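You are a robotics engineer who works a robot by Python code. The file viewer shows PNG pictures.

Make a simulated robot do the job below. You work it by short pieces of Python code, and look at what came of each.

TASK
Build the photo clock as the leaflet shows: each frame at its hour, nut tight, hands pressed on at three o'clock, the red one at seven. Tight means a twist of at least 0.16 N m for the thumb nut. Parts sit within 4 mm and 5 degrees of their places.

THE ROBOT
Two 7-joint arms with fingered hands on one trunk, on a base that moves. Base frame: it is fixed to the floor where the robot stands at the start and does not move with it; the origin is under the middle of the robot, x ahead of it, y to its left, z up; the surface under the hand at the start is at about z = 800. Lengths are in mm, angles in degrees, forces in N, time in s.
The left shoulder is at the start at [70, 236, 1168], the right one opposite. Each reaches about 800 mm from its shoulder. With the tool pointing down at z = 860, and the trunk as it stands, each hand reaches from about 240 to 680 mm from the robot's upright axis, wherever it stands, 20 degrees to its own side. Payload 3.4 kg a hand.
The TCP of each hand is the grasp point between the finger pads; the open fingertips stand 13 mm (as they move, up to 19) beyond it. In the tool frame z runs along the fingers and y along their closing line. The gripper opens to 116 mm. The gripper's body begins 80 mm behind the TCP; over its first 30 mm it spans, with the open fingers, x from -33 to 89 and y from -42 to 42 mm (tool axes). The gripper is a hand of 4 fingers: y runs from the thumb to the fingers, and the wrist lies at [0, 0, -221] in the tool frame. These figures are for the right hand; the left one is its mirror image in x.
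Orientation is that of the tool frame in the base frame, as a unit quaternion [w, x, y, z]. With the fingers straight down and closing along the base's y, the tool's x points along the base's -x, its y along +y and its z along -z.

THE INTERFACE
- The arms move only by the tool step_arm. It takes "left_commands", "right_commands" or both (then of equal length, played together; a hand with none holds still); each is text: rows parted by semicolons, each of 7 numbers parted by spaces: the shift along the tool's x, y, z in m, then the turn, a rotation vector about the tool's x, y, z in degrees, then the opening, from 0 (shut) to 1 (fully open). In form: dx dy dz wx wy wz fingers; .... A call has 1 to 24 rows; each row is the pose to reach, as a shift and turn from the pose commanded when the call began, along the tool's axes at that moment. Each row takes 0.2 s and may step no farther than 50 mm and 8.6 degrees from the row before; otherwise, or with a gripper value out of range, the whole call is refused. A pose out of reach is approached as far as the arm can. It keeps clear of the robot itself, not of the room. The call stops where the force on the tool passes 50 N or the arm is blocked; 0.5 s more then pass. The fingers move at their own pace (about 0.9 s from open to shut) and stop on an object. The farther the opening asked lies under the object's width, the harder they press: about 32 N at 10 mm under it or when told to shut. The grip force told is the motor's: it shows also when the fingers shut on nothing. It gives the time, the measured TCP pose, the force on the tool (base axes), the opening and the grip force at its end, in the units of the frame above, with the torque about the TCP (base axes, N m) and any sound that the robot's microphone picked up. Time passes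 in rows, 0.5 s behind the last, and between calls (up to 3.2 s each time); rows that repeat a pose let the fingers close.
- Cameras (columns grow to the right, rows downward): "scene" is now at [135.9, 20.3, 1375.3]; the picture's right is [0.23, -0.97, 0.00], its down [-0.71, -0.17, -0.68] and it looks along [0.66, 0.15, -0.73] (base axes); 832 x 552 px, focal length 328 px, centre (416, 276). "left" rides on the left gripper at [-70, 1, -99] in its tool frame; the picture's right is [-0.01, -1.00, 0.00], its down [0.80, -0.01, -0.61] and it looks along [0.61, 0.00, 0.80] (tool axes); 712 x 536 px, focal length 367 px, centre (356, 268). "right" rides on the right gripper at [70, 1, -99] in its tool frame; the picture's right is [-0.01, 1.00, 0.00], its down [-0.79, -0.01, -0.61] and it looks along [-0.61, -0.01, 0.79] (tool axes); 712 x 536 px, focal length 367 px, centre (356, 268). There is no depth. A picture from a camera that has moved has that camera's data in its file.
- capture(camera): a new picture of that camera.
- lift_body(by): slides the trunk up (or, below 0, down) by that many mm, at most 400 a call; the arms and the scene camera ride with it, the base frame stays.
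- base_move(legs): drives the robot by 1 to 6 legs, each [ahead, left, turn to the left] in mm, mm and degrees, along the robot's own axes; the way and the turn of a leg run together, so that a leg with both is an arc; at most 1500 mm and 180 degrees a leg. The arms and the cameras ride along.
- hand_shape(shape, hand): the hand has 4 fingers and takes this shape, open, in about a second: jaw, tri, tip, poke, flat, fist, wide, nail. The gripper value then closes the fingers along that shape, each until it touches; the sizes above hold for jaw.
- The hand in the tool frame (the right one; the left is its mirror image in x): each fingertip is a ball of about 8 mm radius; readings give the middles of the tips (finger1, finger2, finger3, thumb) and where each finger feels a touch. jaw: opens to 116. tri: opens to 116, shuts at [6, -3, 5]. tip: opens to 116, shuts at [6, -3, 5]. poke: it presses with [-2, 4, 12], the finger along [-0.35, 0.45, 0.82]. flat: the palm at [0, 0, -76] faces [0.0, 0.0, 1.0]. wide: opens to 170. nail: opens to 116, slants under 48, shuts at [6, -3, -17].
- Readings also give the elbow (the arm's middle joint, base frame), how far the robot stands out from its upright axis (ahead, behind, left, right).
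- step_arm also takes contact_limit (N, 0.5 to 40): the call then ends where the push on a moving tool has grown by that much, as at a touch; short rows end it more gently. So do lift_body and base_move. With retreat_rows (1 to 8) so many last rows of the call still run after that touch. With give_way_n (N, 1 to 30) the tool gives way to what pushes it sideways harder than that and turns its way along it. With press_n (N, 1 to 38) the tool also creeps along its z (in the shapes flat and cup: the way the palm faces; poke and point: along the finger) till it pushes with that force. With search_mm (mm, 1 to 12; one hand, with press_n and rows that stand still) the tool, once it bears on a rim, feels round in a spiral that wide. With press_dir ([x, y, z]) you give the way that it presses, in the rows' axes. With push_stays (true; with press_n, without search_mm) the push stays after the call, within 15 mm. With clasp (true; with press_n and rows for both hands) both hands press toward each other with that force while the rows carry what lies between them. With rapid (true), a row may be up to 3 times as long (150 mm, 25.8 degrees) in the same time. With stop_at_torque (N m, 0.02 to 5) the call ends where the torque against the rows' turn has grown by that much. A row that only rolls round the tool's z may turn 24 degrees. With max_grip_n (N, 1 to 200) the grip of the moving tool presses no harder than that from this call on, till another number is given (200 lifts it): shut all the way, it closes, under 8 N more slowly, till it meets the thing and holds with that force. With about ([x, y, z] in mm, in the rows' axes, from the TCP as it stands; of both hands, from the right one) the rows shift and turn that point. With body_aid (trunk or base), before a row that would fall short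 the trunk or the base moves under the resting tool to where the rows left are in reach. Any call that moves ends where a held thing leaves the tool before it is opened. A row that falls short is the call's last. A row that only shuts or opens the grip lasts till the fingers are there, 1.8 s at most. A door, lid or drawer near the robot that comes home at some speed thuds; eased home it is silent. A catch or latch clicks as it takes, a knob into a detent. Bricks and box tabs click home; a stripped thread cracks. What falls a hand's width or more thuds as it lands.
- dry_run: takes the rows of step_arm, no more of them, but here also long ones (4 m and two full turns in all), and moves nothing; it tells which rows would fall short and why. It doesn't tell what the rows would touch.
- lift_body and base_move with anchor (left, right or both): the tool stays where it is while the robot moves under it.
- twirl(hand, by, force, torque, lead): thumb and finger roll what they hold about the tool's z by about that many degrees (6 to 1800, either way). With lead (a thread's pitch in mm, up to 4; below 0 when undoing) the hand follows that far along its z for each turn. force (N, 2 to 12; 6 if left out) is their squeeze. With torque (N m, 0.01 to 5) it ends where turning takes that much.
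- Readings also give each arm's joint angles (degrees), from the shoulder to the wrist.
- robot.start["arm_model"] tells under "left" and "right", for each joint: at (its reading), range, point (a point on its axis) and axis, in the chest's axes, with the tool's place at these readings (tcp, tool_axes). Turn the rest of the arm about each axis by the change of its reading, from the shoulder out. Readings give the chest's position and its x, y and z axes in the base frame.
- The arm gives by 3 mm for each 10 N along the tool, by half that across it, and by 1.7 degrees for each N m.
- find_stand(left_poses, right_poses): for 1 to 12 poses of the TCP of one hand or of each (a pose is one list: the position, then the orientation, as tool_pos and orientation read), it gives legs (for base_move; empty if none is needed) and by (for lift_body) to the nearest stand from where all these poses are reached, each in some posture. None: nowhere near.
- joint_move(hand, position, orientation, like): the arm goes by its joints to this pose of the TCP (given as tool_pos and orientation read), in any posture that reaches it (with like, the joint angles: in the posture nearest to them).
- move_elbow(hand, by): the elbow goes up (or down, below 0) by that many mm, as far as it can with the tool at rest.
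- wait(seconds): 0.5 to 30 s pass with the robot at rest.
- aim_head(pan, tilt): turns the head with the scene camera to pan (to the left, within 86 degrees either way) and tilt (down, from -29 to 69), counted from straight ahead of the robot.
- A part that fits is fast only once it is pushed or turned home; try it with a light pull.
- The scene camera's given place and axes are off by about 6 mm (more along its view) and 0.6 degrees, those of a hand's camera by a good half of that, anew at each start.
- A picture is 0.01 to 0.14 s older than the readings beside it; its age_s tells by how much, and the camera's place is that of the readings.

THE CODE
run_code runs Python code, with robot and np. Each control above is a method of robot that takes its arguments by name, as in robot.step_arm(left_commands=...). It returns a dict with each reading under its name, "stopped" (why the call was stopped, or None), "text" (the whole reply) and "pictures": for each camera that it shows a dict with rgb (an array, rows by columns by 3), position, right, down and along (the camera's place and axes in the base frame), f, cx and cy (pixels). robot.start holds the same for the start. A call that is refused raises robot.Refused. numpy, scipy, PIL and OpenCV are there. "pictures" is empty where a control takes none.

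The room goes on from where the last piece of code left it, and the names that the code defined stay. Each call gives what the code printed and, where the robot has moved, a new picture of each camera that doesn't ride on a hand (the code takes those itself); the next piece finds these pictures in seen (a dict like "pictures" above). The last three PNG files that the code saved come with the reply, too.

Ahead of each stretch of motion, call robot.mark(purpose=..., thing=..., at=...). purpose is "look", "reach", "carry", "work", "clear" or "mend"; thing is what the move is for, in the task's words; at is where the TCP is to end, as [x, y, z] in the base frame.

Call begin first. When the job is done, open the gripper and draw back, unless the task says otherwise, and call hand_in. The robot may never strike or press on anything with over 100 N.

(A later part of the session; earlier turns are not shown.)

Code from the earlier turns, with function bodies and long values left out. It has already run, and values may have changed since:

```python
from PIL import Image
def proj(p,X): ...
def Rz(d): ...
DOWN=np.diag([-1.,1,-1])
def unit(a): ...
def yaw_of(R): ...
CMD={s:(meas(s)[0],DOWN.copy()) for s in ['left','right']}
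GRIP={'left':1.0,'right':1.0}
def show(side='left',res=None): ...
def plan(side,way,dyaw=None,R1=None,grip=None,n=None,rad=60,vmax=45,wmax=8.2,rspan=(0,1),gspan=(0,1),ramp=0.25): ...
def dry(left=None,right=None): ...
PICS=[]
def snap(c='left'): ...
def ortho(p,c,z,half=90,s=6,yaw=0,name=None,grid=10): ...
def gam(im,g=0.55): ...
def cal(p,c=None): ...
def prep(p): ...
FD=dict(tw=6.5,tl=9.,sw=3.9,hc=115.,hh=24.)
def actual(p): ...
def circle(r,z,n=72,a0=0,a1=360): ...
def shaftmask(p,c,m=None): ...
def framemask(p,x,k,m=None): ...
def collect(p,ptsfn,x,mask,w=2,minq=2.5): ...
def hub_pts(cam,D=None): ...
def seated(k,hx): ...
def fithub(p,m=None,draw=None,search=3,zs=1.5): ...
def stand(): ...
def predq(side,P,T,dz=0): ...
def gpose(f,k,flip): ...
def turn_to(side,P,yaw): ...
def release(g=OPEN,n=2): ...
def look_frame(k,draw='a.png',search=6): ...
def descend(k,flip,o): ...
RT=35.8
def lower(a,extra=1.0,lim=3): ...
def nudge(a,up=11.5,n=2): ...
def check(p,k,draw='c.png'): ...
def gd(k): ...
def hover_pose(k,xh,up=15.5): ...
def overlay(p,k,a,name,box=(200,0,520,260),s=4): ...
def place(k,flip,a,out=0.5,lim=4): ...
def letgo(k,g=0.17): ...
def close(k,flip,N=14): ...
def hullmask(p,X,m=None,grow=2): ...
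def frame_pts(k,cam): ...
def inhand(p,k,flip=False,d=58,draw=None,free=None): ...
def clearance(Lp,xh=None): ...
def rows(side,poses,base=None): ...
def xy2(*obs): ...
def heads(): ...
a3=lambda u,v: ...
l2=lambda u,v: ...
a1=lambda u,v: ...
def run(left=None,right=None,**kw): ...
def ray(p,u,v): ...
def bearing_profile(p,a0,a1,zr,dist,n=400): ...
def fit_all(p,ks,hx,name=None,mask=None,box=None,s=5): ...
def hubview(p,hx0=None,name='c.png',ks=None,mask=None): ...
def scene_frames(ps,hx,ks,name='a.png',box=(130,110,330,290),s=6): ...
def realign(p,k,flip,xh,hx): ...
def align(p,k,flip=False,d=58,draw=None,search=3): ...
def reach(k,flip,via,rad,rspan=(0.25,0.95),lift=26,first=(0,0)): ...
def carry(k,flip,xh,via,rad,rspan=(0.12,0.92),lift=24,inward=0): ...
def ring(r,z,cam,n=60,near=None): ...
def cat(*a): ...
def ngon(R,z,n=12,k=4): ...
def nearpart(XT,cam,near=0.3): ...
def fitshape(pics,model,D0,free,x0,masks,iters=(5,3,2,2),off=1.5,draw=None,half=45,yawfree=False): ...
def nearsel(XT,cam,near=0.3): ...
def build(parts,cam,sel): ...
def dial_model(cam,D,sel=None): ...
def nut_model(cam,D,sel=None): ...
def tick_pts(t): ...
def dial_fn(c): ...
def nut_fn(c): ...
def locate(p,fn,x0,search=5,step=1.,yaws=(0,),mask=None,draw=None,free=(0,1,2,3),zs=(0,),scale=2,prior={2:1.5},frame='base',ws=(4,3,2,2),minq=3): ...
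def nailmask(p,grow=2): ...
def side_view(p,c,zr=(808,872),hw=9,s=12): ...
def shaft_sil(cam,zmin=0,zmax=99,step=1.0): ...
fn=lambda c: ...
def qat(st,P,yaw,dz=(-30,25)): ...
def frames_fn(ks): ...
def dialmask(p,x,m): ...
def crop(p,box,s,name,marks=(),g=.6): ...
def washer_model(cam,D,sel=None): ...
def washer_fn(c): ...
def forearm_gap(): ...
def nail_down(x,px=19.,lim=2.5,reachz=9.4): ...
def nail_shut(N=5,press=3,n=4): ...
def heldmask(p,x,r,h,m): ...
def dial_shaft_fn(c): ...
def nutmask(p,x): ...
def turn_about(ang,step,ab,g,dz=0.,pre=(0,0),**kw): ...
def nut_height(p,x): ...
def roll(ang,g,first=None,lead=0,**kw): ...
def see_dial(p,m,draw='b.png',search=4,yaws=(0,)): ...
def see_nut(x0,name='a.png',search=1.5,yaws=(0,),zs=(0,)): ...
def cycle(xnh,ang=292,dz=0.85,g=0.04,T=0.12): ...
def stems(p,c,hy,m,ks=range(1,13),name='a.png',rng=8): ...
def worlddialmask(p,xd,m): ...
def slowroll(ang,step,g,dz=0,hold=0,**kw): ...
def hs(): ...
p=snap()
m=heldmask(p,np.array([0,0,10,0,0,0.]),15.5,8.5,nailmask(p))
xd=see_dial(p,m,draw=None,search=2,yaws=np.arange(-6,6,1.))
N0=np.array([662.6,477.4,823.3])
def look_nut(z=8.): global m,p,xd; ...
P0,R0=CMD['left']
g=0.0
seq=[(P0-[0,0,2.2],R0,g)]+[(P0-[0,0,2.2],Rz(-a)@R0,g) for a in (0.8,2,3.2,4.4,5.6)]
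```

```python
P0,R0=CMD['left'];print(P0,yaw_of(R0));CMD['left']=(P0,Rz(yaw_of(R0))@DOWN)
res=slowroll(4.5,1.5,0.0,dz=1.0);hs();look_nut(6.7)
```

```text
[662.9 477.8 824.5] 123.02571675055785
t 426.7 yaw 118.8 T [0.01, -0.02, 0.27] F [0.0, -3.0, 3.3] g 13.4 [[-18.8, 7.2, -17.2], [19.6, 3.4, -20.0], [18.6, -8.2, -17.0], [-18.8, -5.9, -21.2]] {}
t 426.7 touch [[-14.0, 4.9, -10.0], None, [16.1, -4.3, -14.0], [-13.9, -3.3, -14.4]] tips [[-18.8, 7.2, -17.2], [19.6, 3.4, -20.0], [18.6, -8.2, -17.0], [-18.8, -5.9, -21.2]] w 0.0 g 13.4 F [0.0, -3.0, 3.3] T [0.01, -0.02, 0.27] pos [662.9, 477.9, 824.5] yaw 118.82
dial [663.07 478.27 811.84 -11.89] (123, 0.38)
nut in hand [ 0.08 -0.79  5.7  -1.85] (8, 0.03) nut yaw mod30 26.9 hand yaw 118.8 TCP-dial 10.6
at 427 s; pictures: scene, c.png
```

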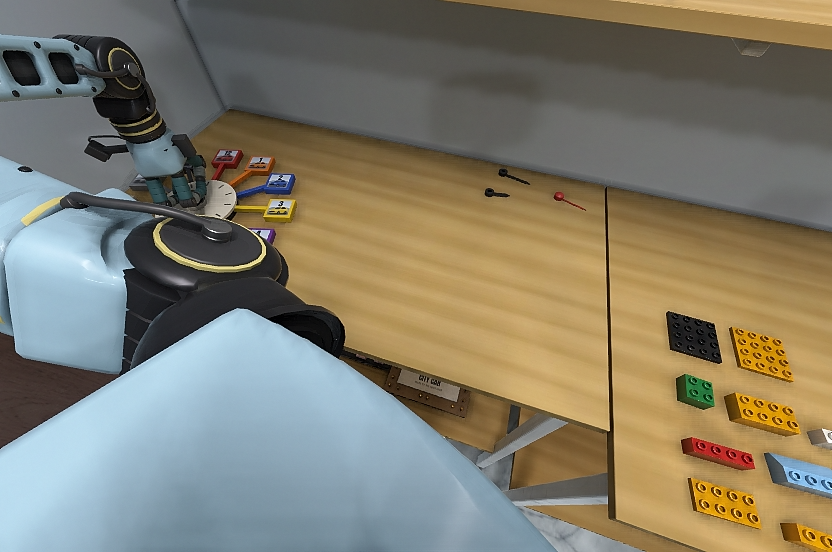

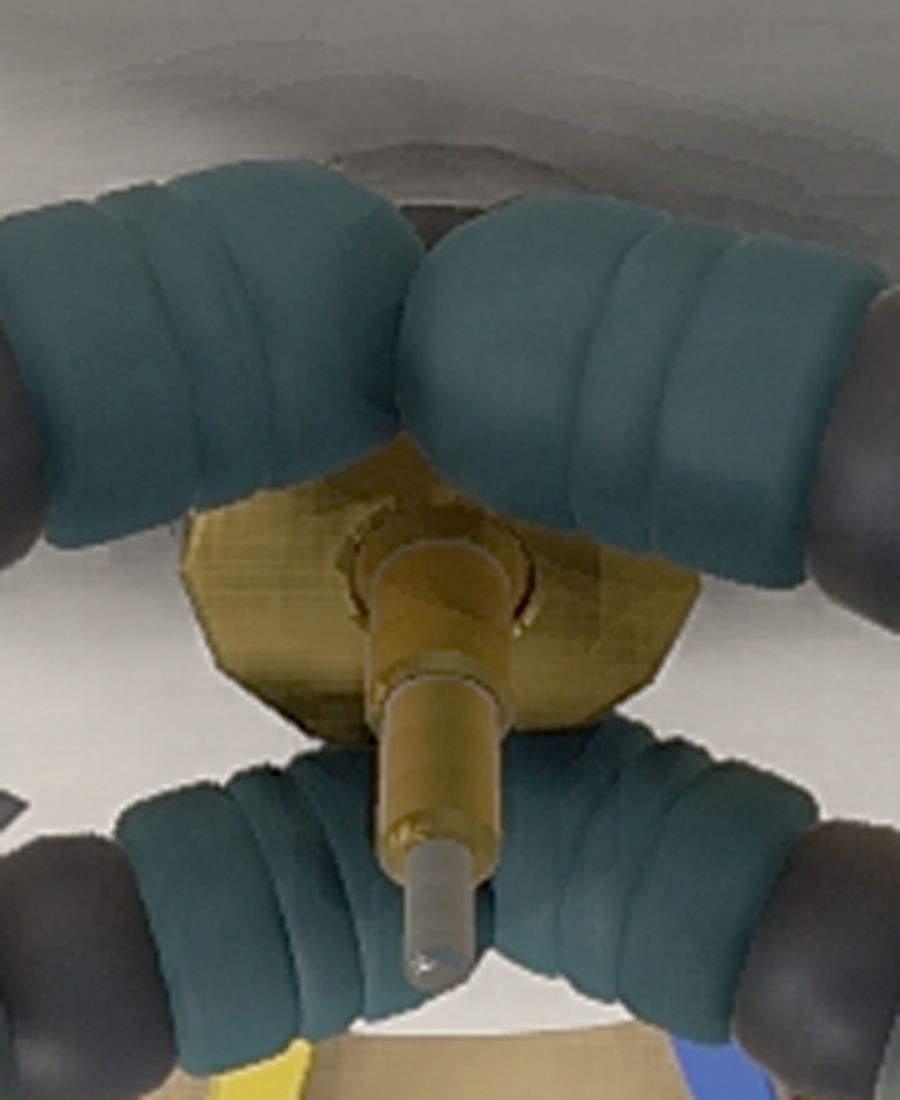

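```python
o=stems(p,np.r_[xd[:2],800],18.1,m,rng=3)
ps=snap('scene');print(RT,FD)
```

```text
2 slot 17.8 head 17.0 own 16.6 n 110
3 slot 18.0 head 17.0 own 16.5 n 130
4 slot 15.8 head 12.7 own 11.0 n 15
6 slot 16.7 head 17.6 own 18.1 n 58
7 slot 17.5 head 16.8 own 16.4 n 34
10 slot 17.9 head 17.7 own 17.6 n 23
11 slot 18.8 head 18.1 own 17.8 n 48
35.8 {'tw': 6.5, 'tl': 9.0, 'sw': 3.95, 'hc': 116.3, 'hh': 23.6, 'ph': 19.0}
at 427 s; pictures: a.png
```

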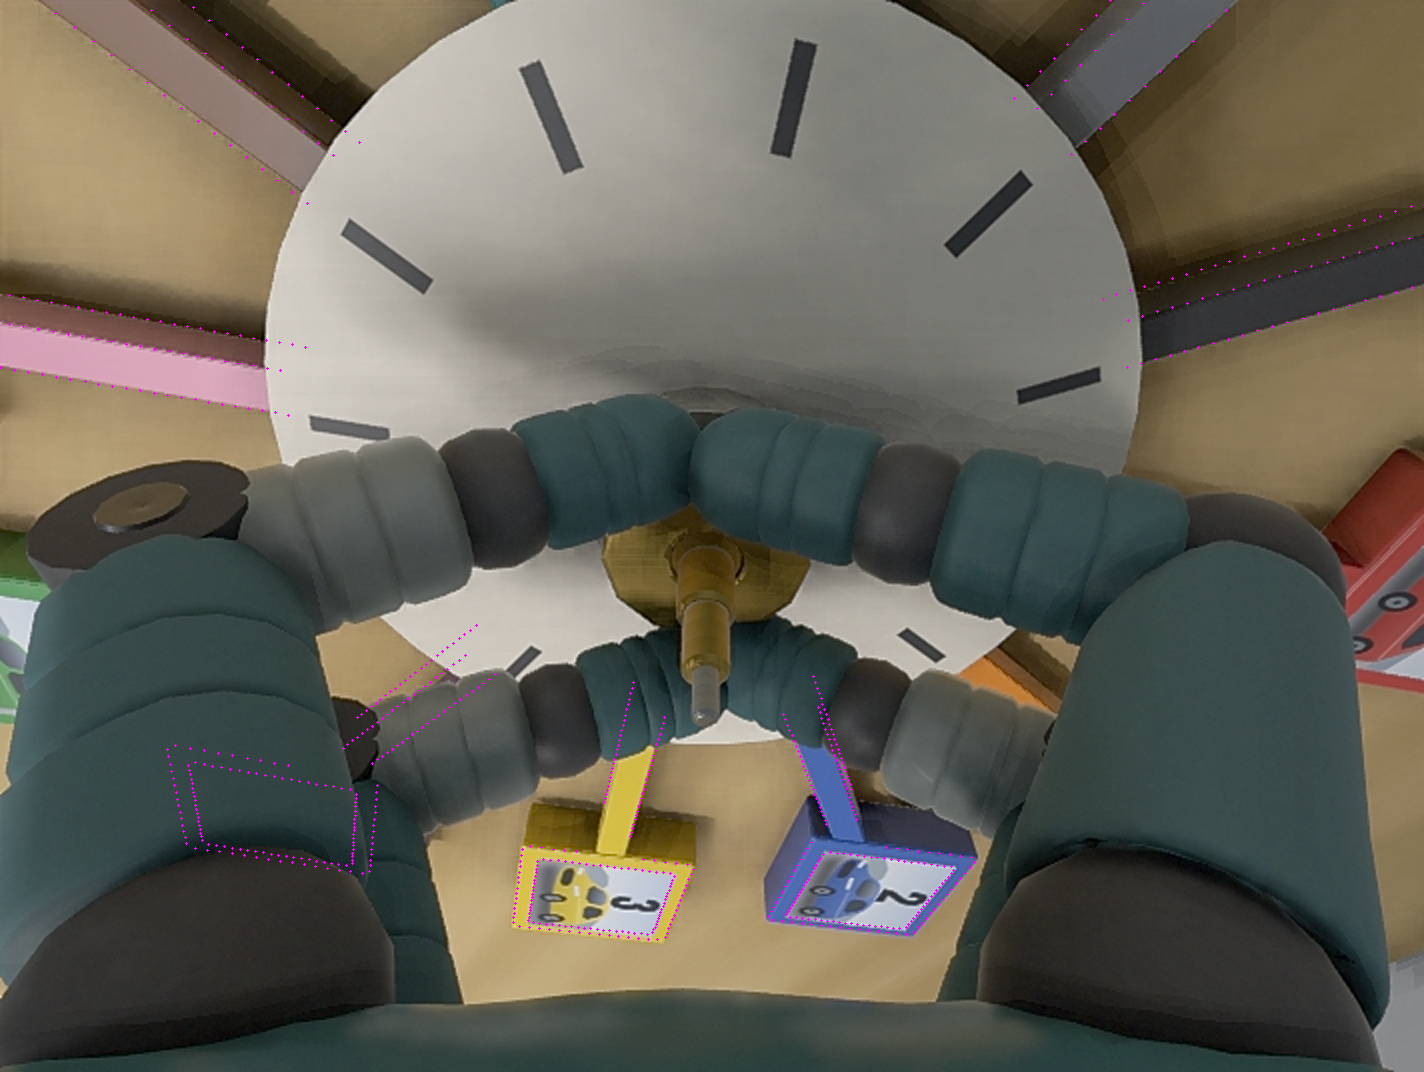

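```python
robot.mark(purpose='work',thing='thumb nut (final twist; centres the frames in their slots)',at=[662.9,477.8,825.])
res=slowroll(1.6,0.8,0.0,dz=-1.4);hs();look_nut(6.)
o=stems(p,np.r_[xd[:2],800],17.5,m,rng=3,ks=(2,3,6,7,10,11))
```

```text
t 427.4 yaw 117.5 T [0.0, 0.0, 0.27] F [-0.1, -2.3, 0.2] g 14.1 [[-18.8, 7.2, -17.2], [19.6, 3.4, -20.0], [18.6, -8.2, -17.0], [-18.8, -5.9, -21.2]] {}
t 427.4 touch [[-13.6, 3.9, -10.6], None, [15.4, -3.6, -13.4], [-15.8, -1.8, -14.0]] tips [[-18.8, 7.2, -17.2], [19.6, 3.4, -20.0], [18.6, -8.2, -17.0], [-18.8, -5.9, -21.2]] w 0.0 g 14.1 F [-0.1, -2.3, 0.2] T [0.0, 0.0, 0.27] pos [662.8, 478.0, 824.6] yaw 117.48
dial [663.57 477.75 812.64 -11.88] (125, 0.32)
nut in hand [ 0.49 -0.82  5.99 -0.94] (8, 0.04) nut yaw mod30 26.5 hand yaw 117.4 TCP-dial 10.7
2 slot 17.1 head 17.0 own 16.9 n 104
3 slot 18.1 head 17.1 own 16.5 n 136
6 slot 17.3 head 17.7 own 17.9 n 59
7 slot 17.6 head 17.2 own 17.0 n 37
10 slot 17.5 head 17.6 own 17.6 n 21
11 slot 18.2 head 18.0 own 17.8 n 51
at 427 s; pictures: scene, c.png, a.png
```

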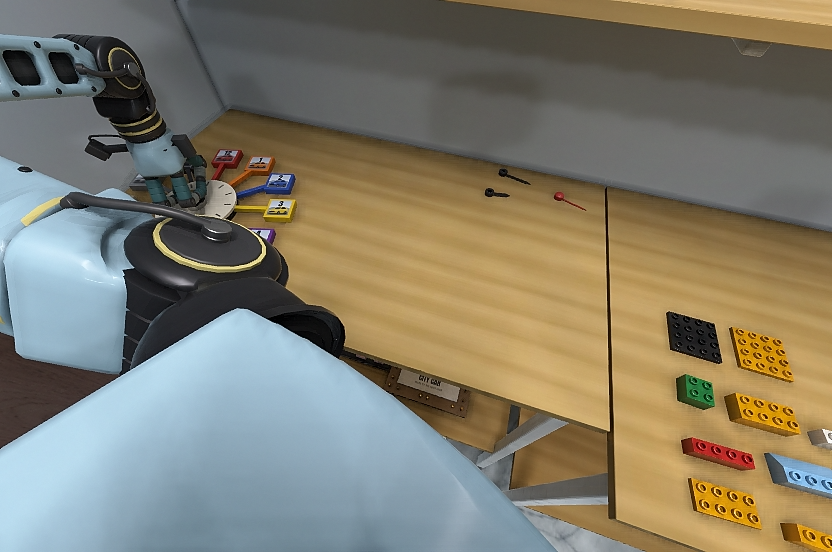

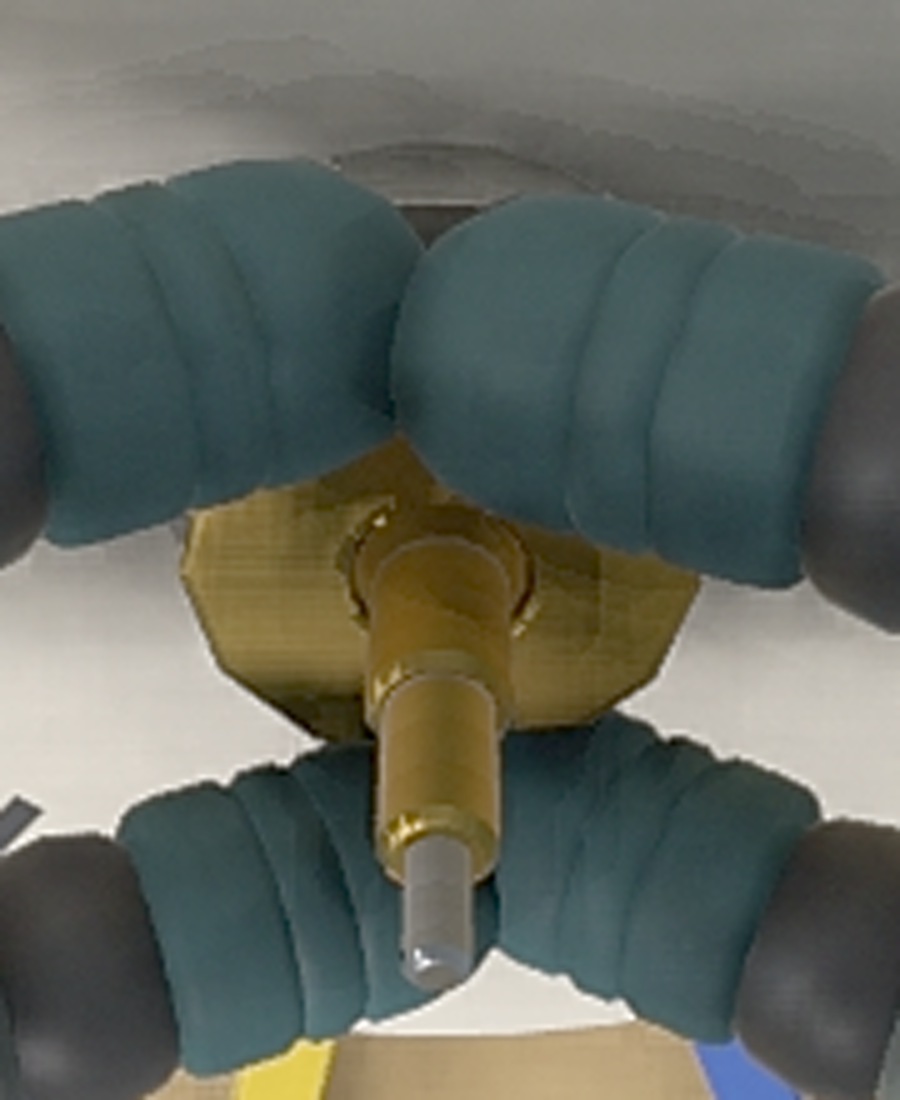

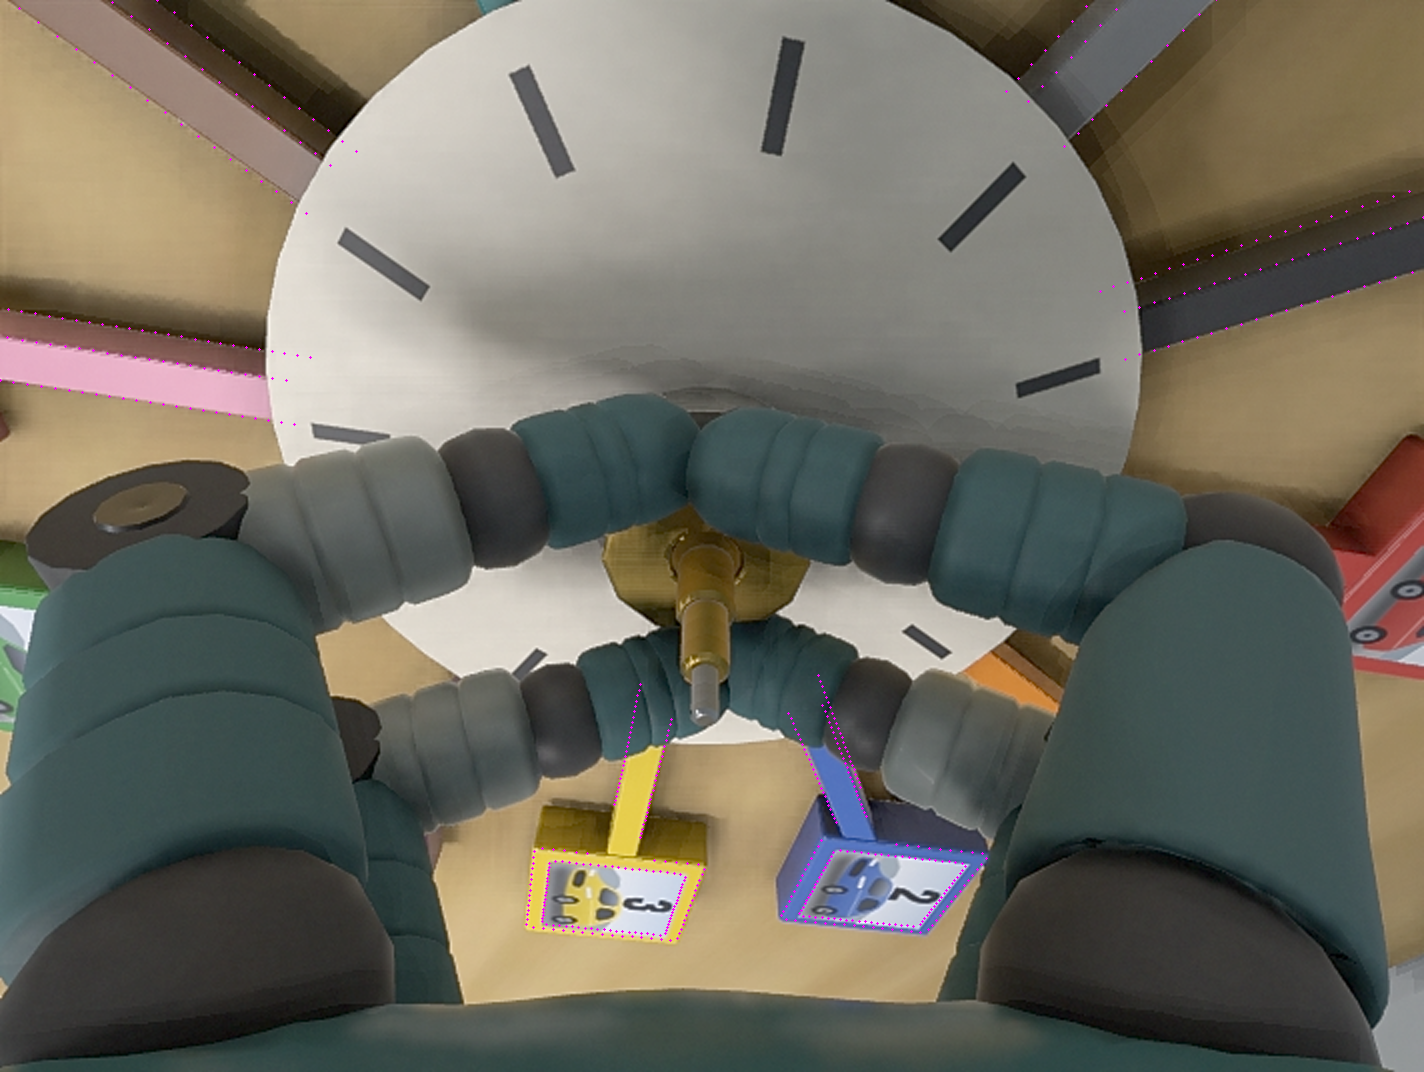

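```python
HUBX=np.array([662.7,478.2,800,17.6]);DIALX=np.array([662.7,478.2,812.3,-11.9])
ims=[snap('scene') for i in range(6)];ps=dict(ims[0]);ps['rgb']=np.mean([q['rgb'].astype(float) for q in ims],0).round().astype(np.uint8)
crop(ps,(475,160,600,220),12,'a.png')
```

```text
at 427 s; pictures: a.png
```

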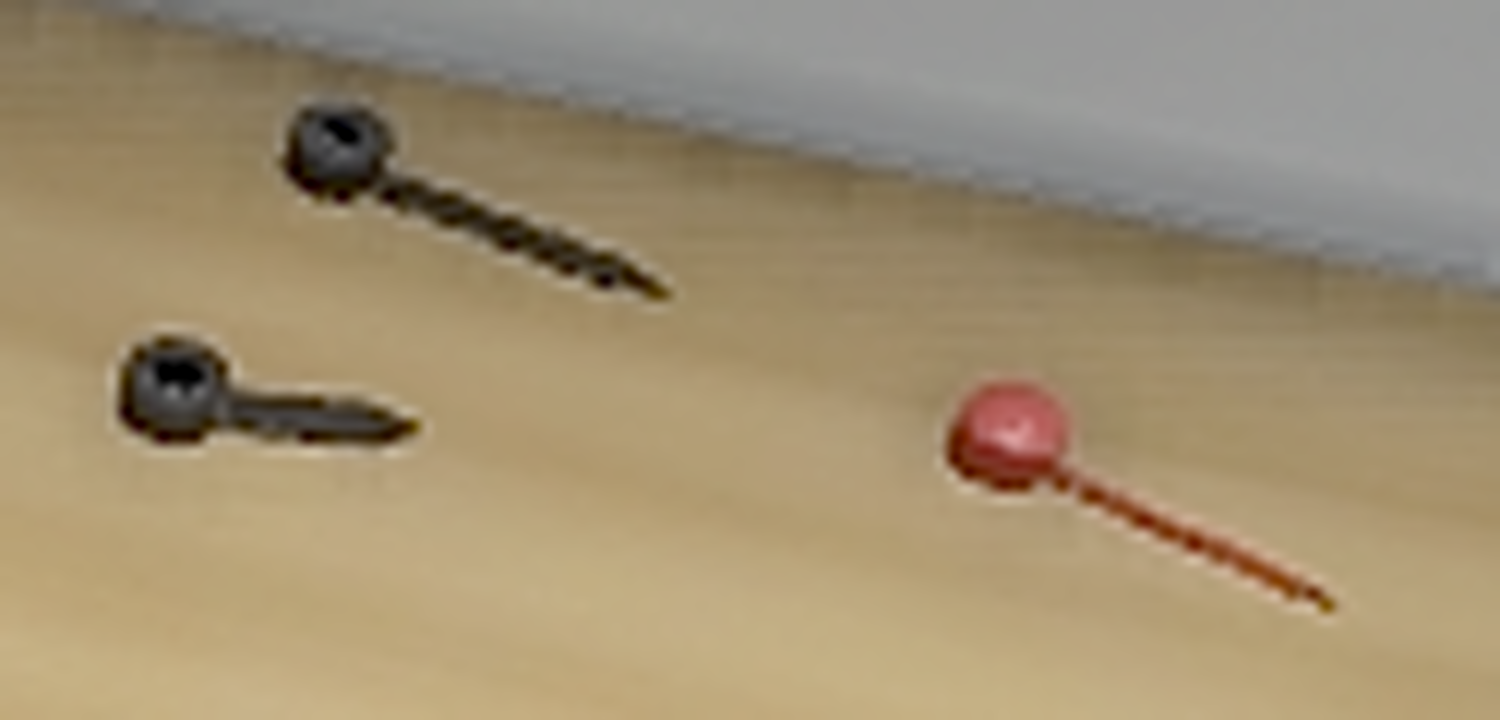

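```python
pc=cal(ps)
def ray_z(pc,u,v,z):
    d=pc['along']+pc['right']*(u-pc['cx'])/pc['f']+pc['down']*(v-pc['cy'])/pc['f'];d=np.array(d);return np.array(pc['position'])+d*(z-pc['position'][2])/d[2]
for n,(u,v,z) in dict(hb=(175,378,810),ht=(425,428,801),mb=(340,135,810),mt=(678,296,801),rb=(1010,420,810),rt=(1340,608,801)).items():
    print(n,ray_z(pc,475+u/12,160+v/12,z).round(1))
c=[]
for q in PICS:
    if q['cam']!='left': continue
    qc=cal(q)
    for n,X in (('h',[872,-22,805]),('m',[940,-22,805]),('r',[910,-152,805])):
        X=np.array([X],float);d=(X[0]-qc['position'])@qc['along'];u,v=proj(qc,X)[0]
        if d>0 and 10<u<700 and 10<v<480: c.append((n,round(float(np.linalg.norm(X[0]-qc['position']))),q['id'],int(u),int(v)))
for n in 'hmr': print(sorted([k for k in c if k[0]==n])[:12])
```

```text
hb [880.1 -23.9 810. ]
ht [892.  -64.8 801. ]
mb [951.1 -39.5 810. ]
mt [ 938.8 -100.7  801. ]
rb [ 912.8 -153.8  810. ]
rt [ 895.6 -208.9  801. ]
[]
[('m', 208, 133, 64, 424), ('m', 209, 132, 65, 423), ('m', 213, 131, 89, 378), ('m', 215, 134, 85, 388)]
[]
at 427 s; pictures: none, as the robot has not moved
```

```python
q=PICS[131];crop(q,(0,290,240,470),6,'a.png')
ortho(pc,[910,-110],803,half=130,s=4,name='b.png',grid=20);
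```

```text
at 427 s; pictures: a.png, b.png
```

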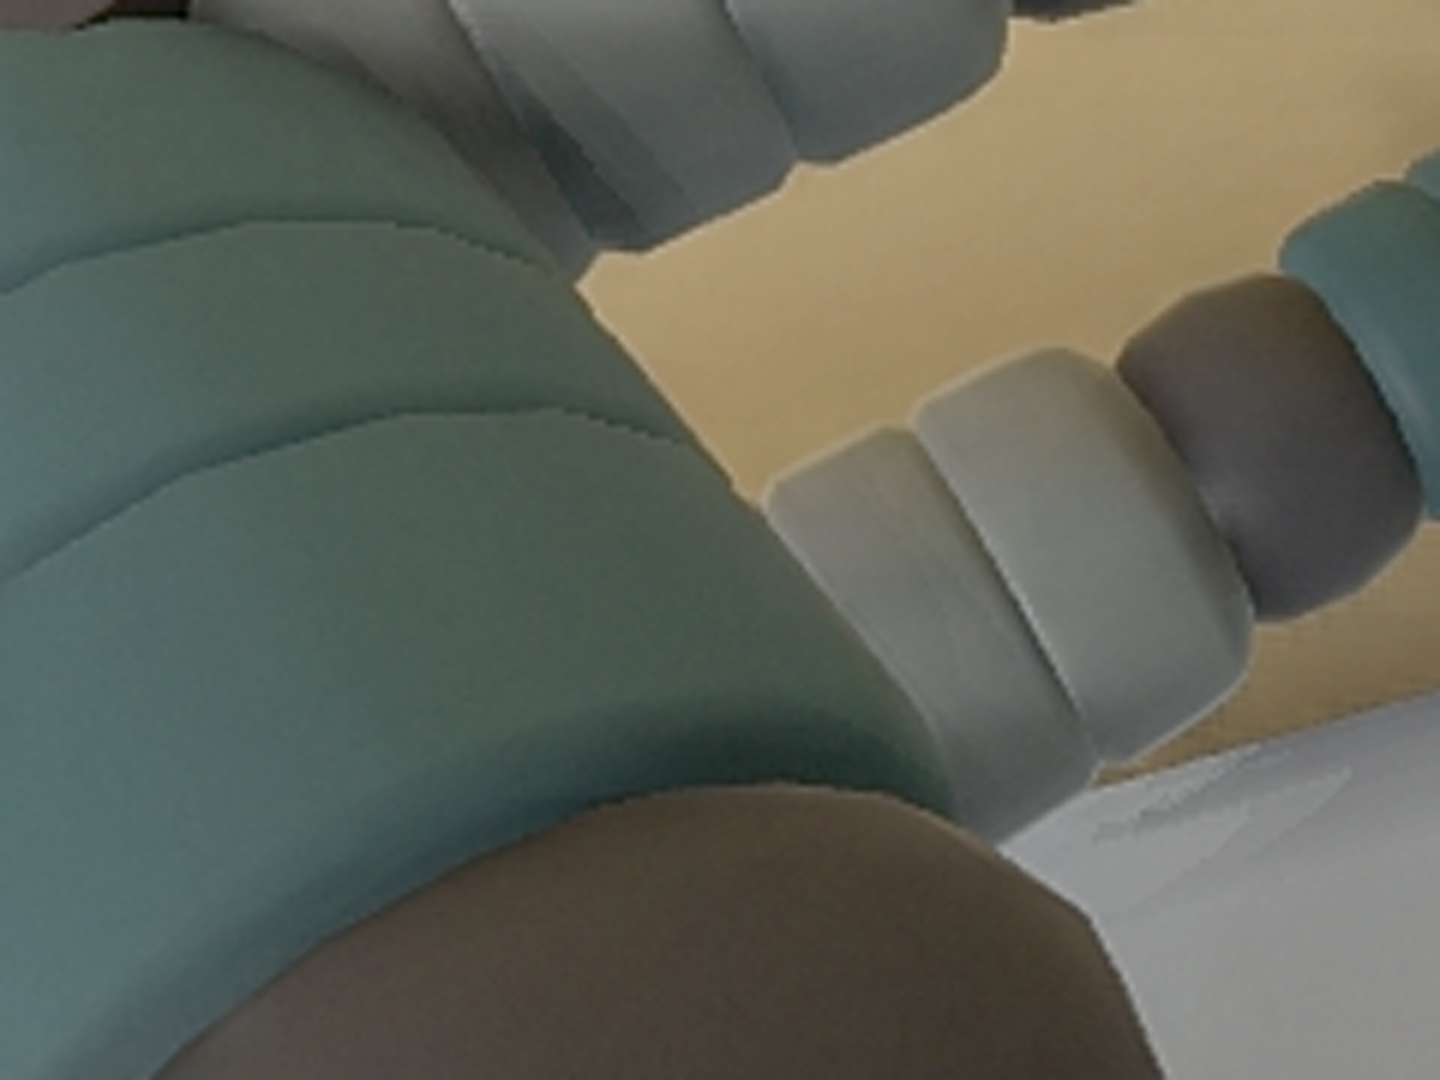

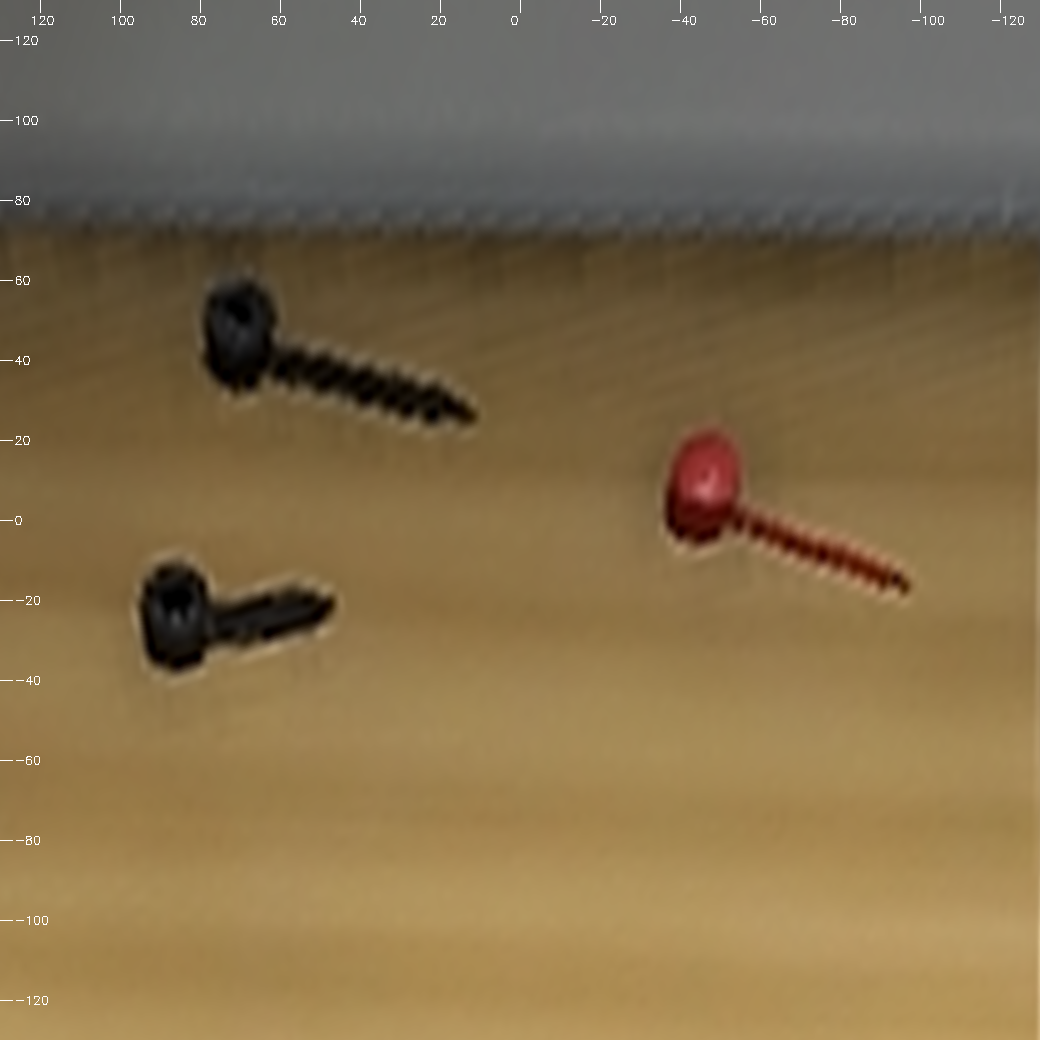

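```python
P0,R0=CMD['left'];y0=yaw_of(R0);print(P0,y0)
HH=np.array([880.,-24.,800,-78.]);MH=np.array([951.,-39.5,800,-104.]);RH=np.array([912.5,-154.,800,-108.])
T=np.r_[HH[:2]+19*unit(102),819.]
g0=GRIP['left'];GRIP['left']=0.25
Lp=plan('left',[P0+[0,0,16],np.r_[P0[:2]+unit(y0+180)*60,848],np.r_[735,325,836],np.r_[T[:2]+unit(112)*60,824],T],dyaw=102-y0,grip=0.25,rad=14,vmax=42,rspan=(0.3,0.9))
GRIP['left']=g0
print(len(Lp));print(np.array([np.r_[a[0],yaw_of(a[1]),a[2]] for a in Lp]).round(1));print(clearance(Lp))
print(dry(left=Lp))
```

```text
(side, way, dyaw=None, R1=None, grip=None, n=None, rad=60, vmax=45, wmax=8.2, rspan=(0, 1), gspan=(0, 1), ramp=0.25)
[662.9 477.8 824.9] 116.92571675055784
16
[[663.7 476.1 836.  116.9   0.2]
 [673.8 456.4 843.7 116.9   0.2]
 [689.1 426.  847.2 116.9   0.2]
 [705.5 390.2 843.9 116.9   0.2]
 [722.1 353.6 839.5 116.8   0.2]
 [738.5 316.8 835.7 115.5   0.2]
 [754.5 279.7 834.  113.8   0.2]
 [770.6 242.6 832.4 112.1   0.2]
 [786.6 205.5 830.8 110.5   0.2]
 [802.6 168.4 829.2 108.8   0.2]
 [818.6 131.3 827.5 107.1   0.2]
 [834.6  94.2 825.9 105.4   0.2]
 [850.2  58.  824.3 103.7   0.2]
 [863.1  26.7 821.9 102.2   0.2]
 [872.    4.6 819.9 102.    0.2]
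 [876.   -5.4 819.  102.    0.2]]
('shaft -3 shelf 21 ymax 571', np.float64(-2.685503690230783))
every row is in reach
left fingertips at the last pose, as now bent (base frame): [[863.0, 11.0, 836.0], [874.0, -26.0, 839.0], [885.0, -23.0, 836.0], [876.0, 13.0, 840.0]]
at 427 s; pictures: scene
```

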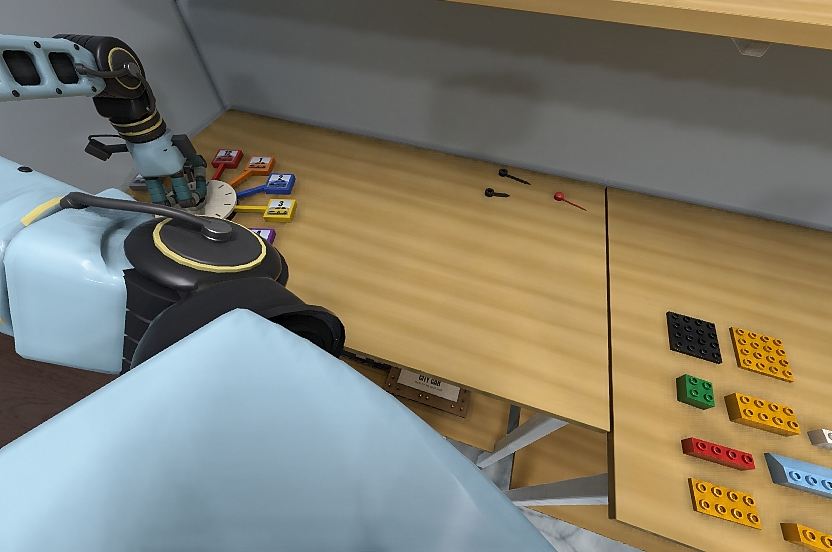

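```python
robot.mark(purpose='clear',thing='thumb nut',at=[663.,477.,838.])
res=run([(P0,R0,0.25)]);hs()
robot.mark(purpose='reach',thing='short black hour hand',at=[float(T[0]),float(T[1]),791.5])
Lp=[(P0+[0,0,5],R0,.25)]+Lp
res=run(Lp);show('left')
p=snap();PH1=p;Image.fromarray(gam(p['rgb'],.7)).resize((1424,1072),Image.BICUBIC).save('a.png')
```

```text
t 428.4 touch None tips [[-19.9, 22.6, -17.2], [19.0, 23.2, -18.1], [18.5, -21.9, -17.6], [-18.7, -22.5, -18.2]] w 30.1 g 0.1 F [0.7, 0.3, 0.1] T [0.01, 0.01, 0.02] pos [662.3, 478.0, 822.9] yaw 116.81
t 432.4 stopped: None | pos [873.6  -7.7 819.1] yaw 101.70 tilt 0.16 F [-0.5, 0.4, -0.3] T [0.01, -0.01, 0.01] w 30.0 g 0.1
   q [62.1, 48.6, -47.7, 81.7, -111.7, 106.4, 64.7] elbow [671.4, 213.1, 965.5] chest [243.3, -33.9, 1039.5] tips [[-19.9, 22.6, -17.2], [19.0, 23.2, -18.1], [18.9, -23.5, -17.5], [-18.7, -22.5, -18.2]]
    {"left joints allow a turn about the tool's z of": [240.0, -110.0]}
at 432 s; pictures: scene, a.png
```

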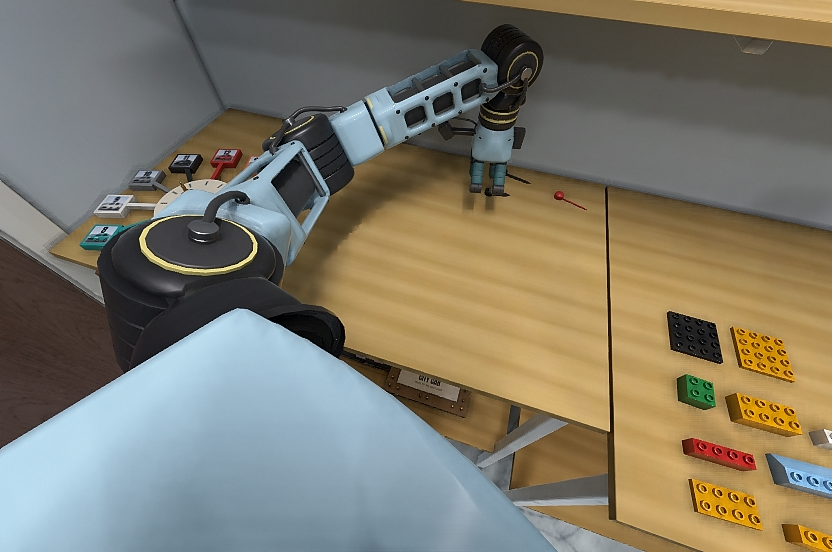

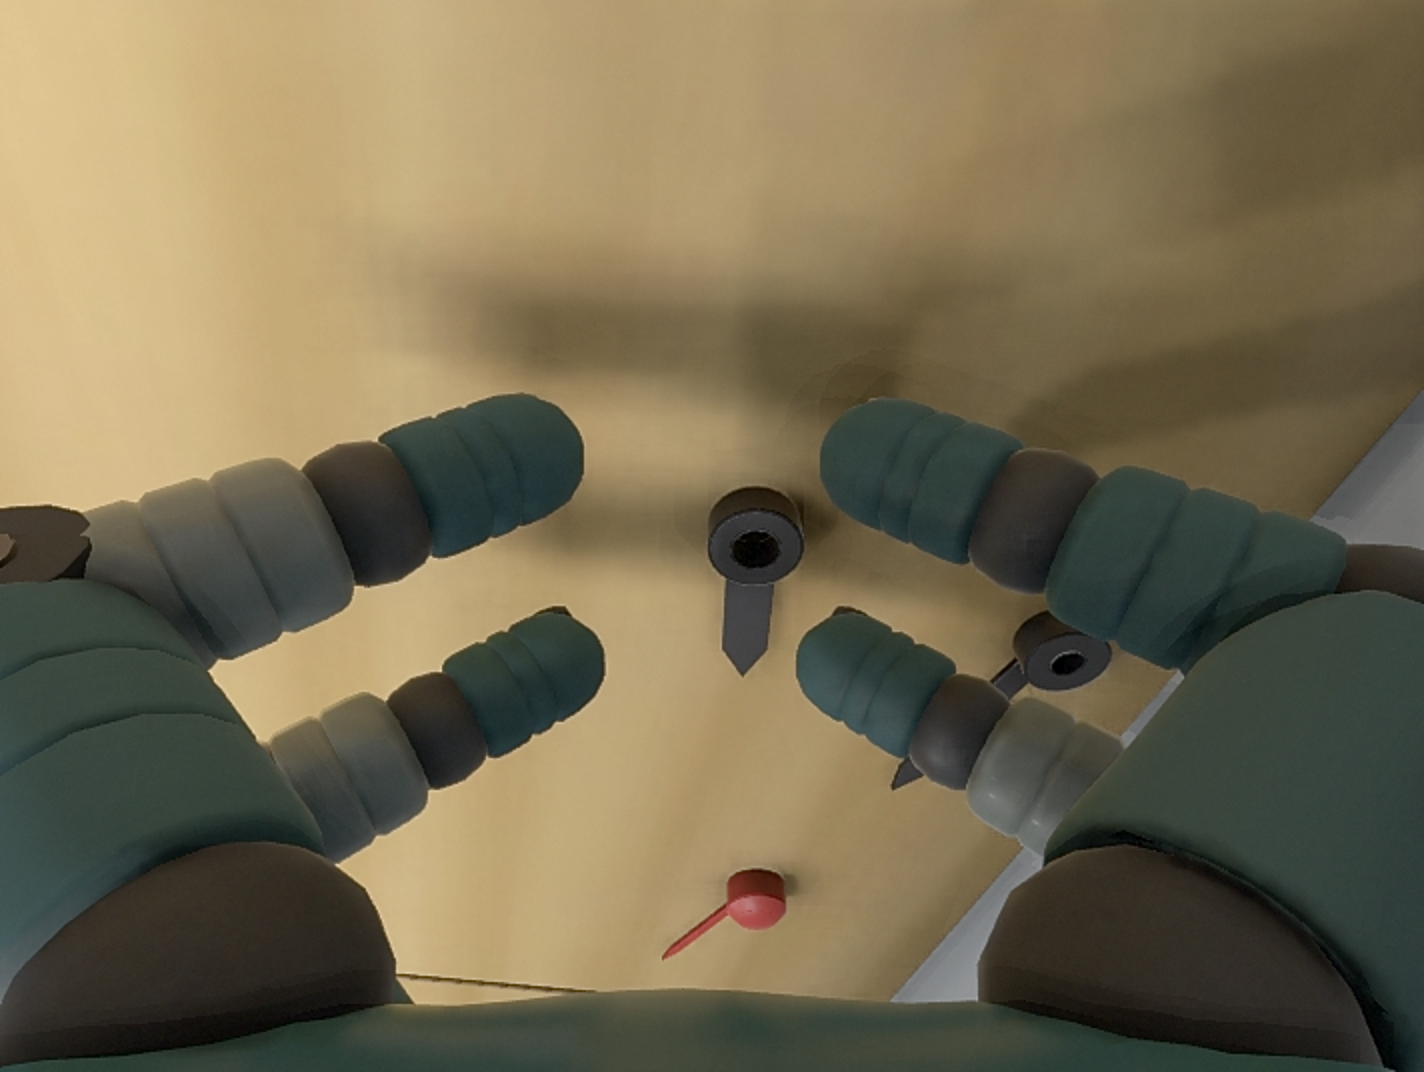

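```python
def hand_model(cam,D,sel=None):
    w,L1,L,t=D['w'],D['L1'],D['L'],D['t'];x0=D['R']+D.get('x0',2.)
    X=[];T=[]
    for sg in (1,-1):
        z=t if cam[1]*sg<w+3 else 0.
        for s in np.linspace(0,1,16): X.append([x0+(L1-1-x0)*s,sg*w,z]);T.append([1,0,0])
        d=np.array([L-L1,-sg*w,0]);n=d/np.linalg.norm(d)
        for s in np.linspace(.15,.85,5): X.append([L1+d[0]*s,sg*w+d[1]*s,z]);T.append(n)
    X=np.array(X);T=np.array(T,float)
    # blade points hidden by the boss are left out
    if sel is None:
        vis=np.ones(len(X),bool)
        for z in np.linspace(t,D['h'],6):
            Q=X+(cam-X)*((z-X[:,2])/(cam[2]-X[:,2]))[:,None];vis&=np.hypot(Q[:,0],Q[:,1])>D['R']+1.2
    else: vis=sel[-1]
    parts=[(circle(D['R'],D['h'],40),None),(circle(D['R'],0,40),.4)]+([(circle(D['rh'],D['h'],20),None)] if D['rh']>0 else [])
    A,B,s=build(parts,cam,None if sel is None else sel[:-1]);return np.vstack([A,X[vis]]),np.vstack([B,T[vis]]),s+[vis]
pc=cal(p);prep(p);pc=cal(p);nm=nailmask(p)
ortho(pc,[885,-40],801,half=35,s=14,name='a.png',grid=5);ortho(pc,[885,-25],808,half=35,s=14,name='b.png',grid=5);
crop(p,(330,230,580,490),5,'c.png')
```

```text
at 432 s; pictures: a.png, b.png, c.png
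```

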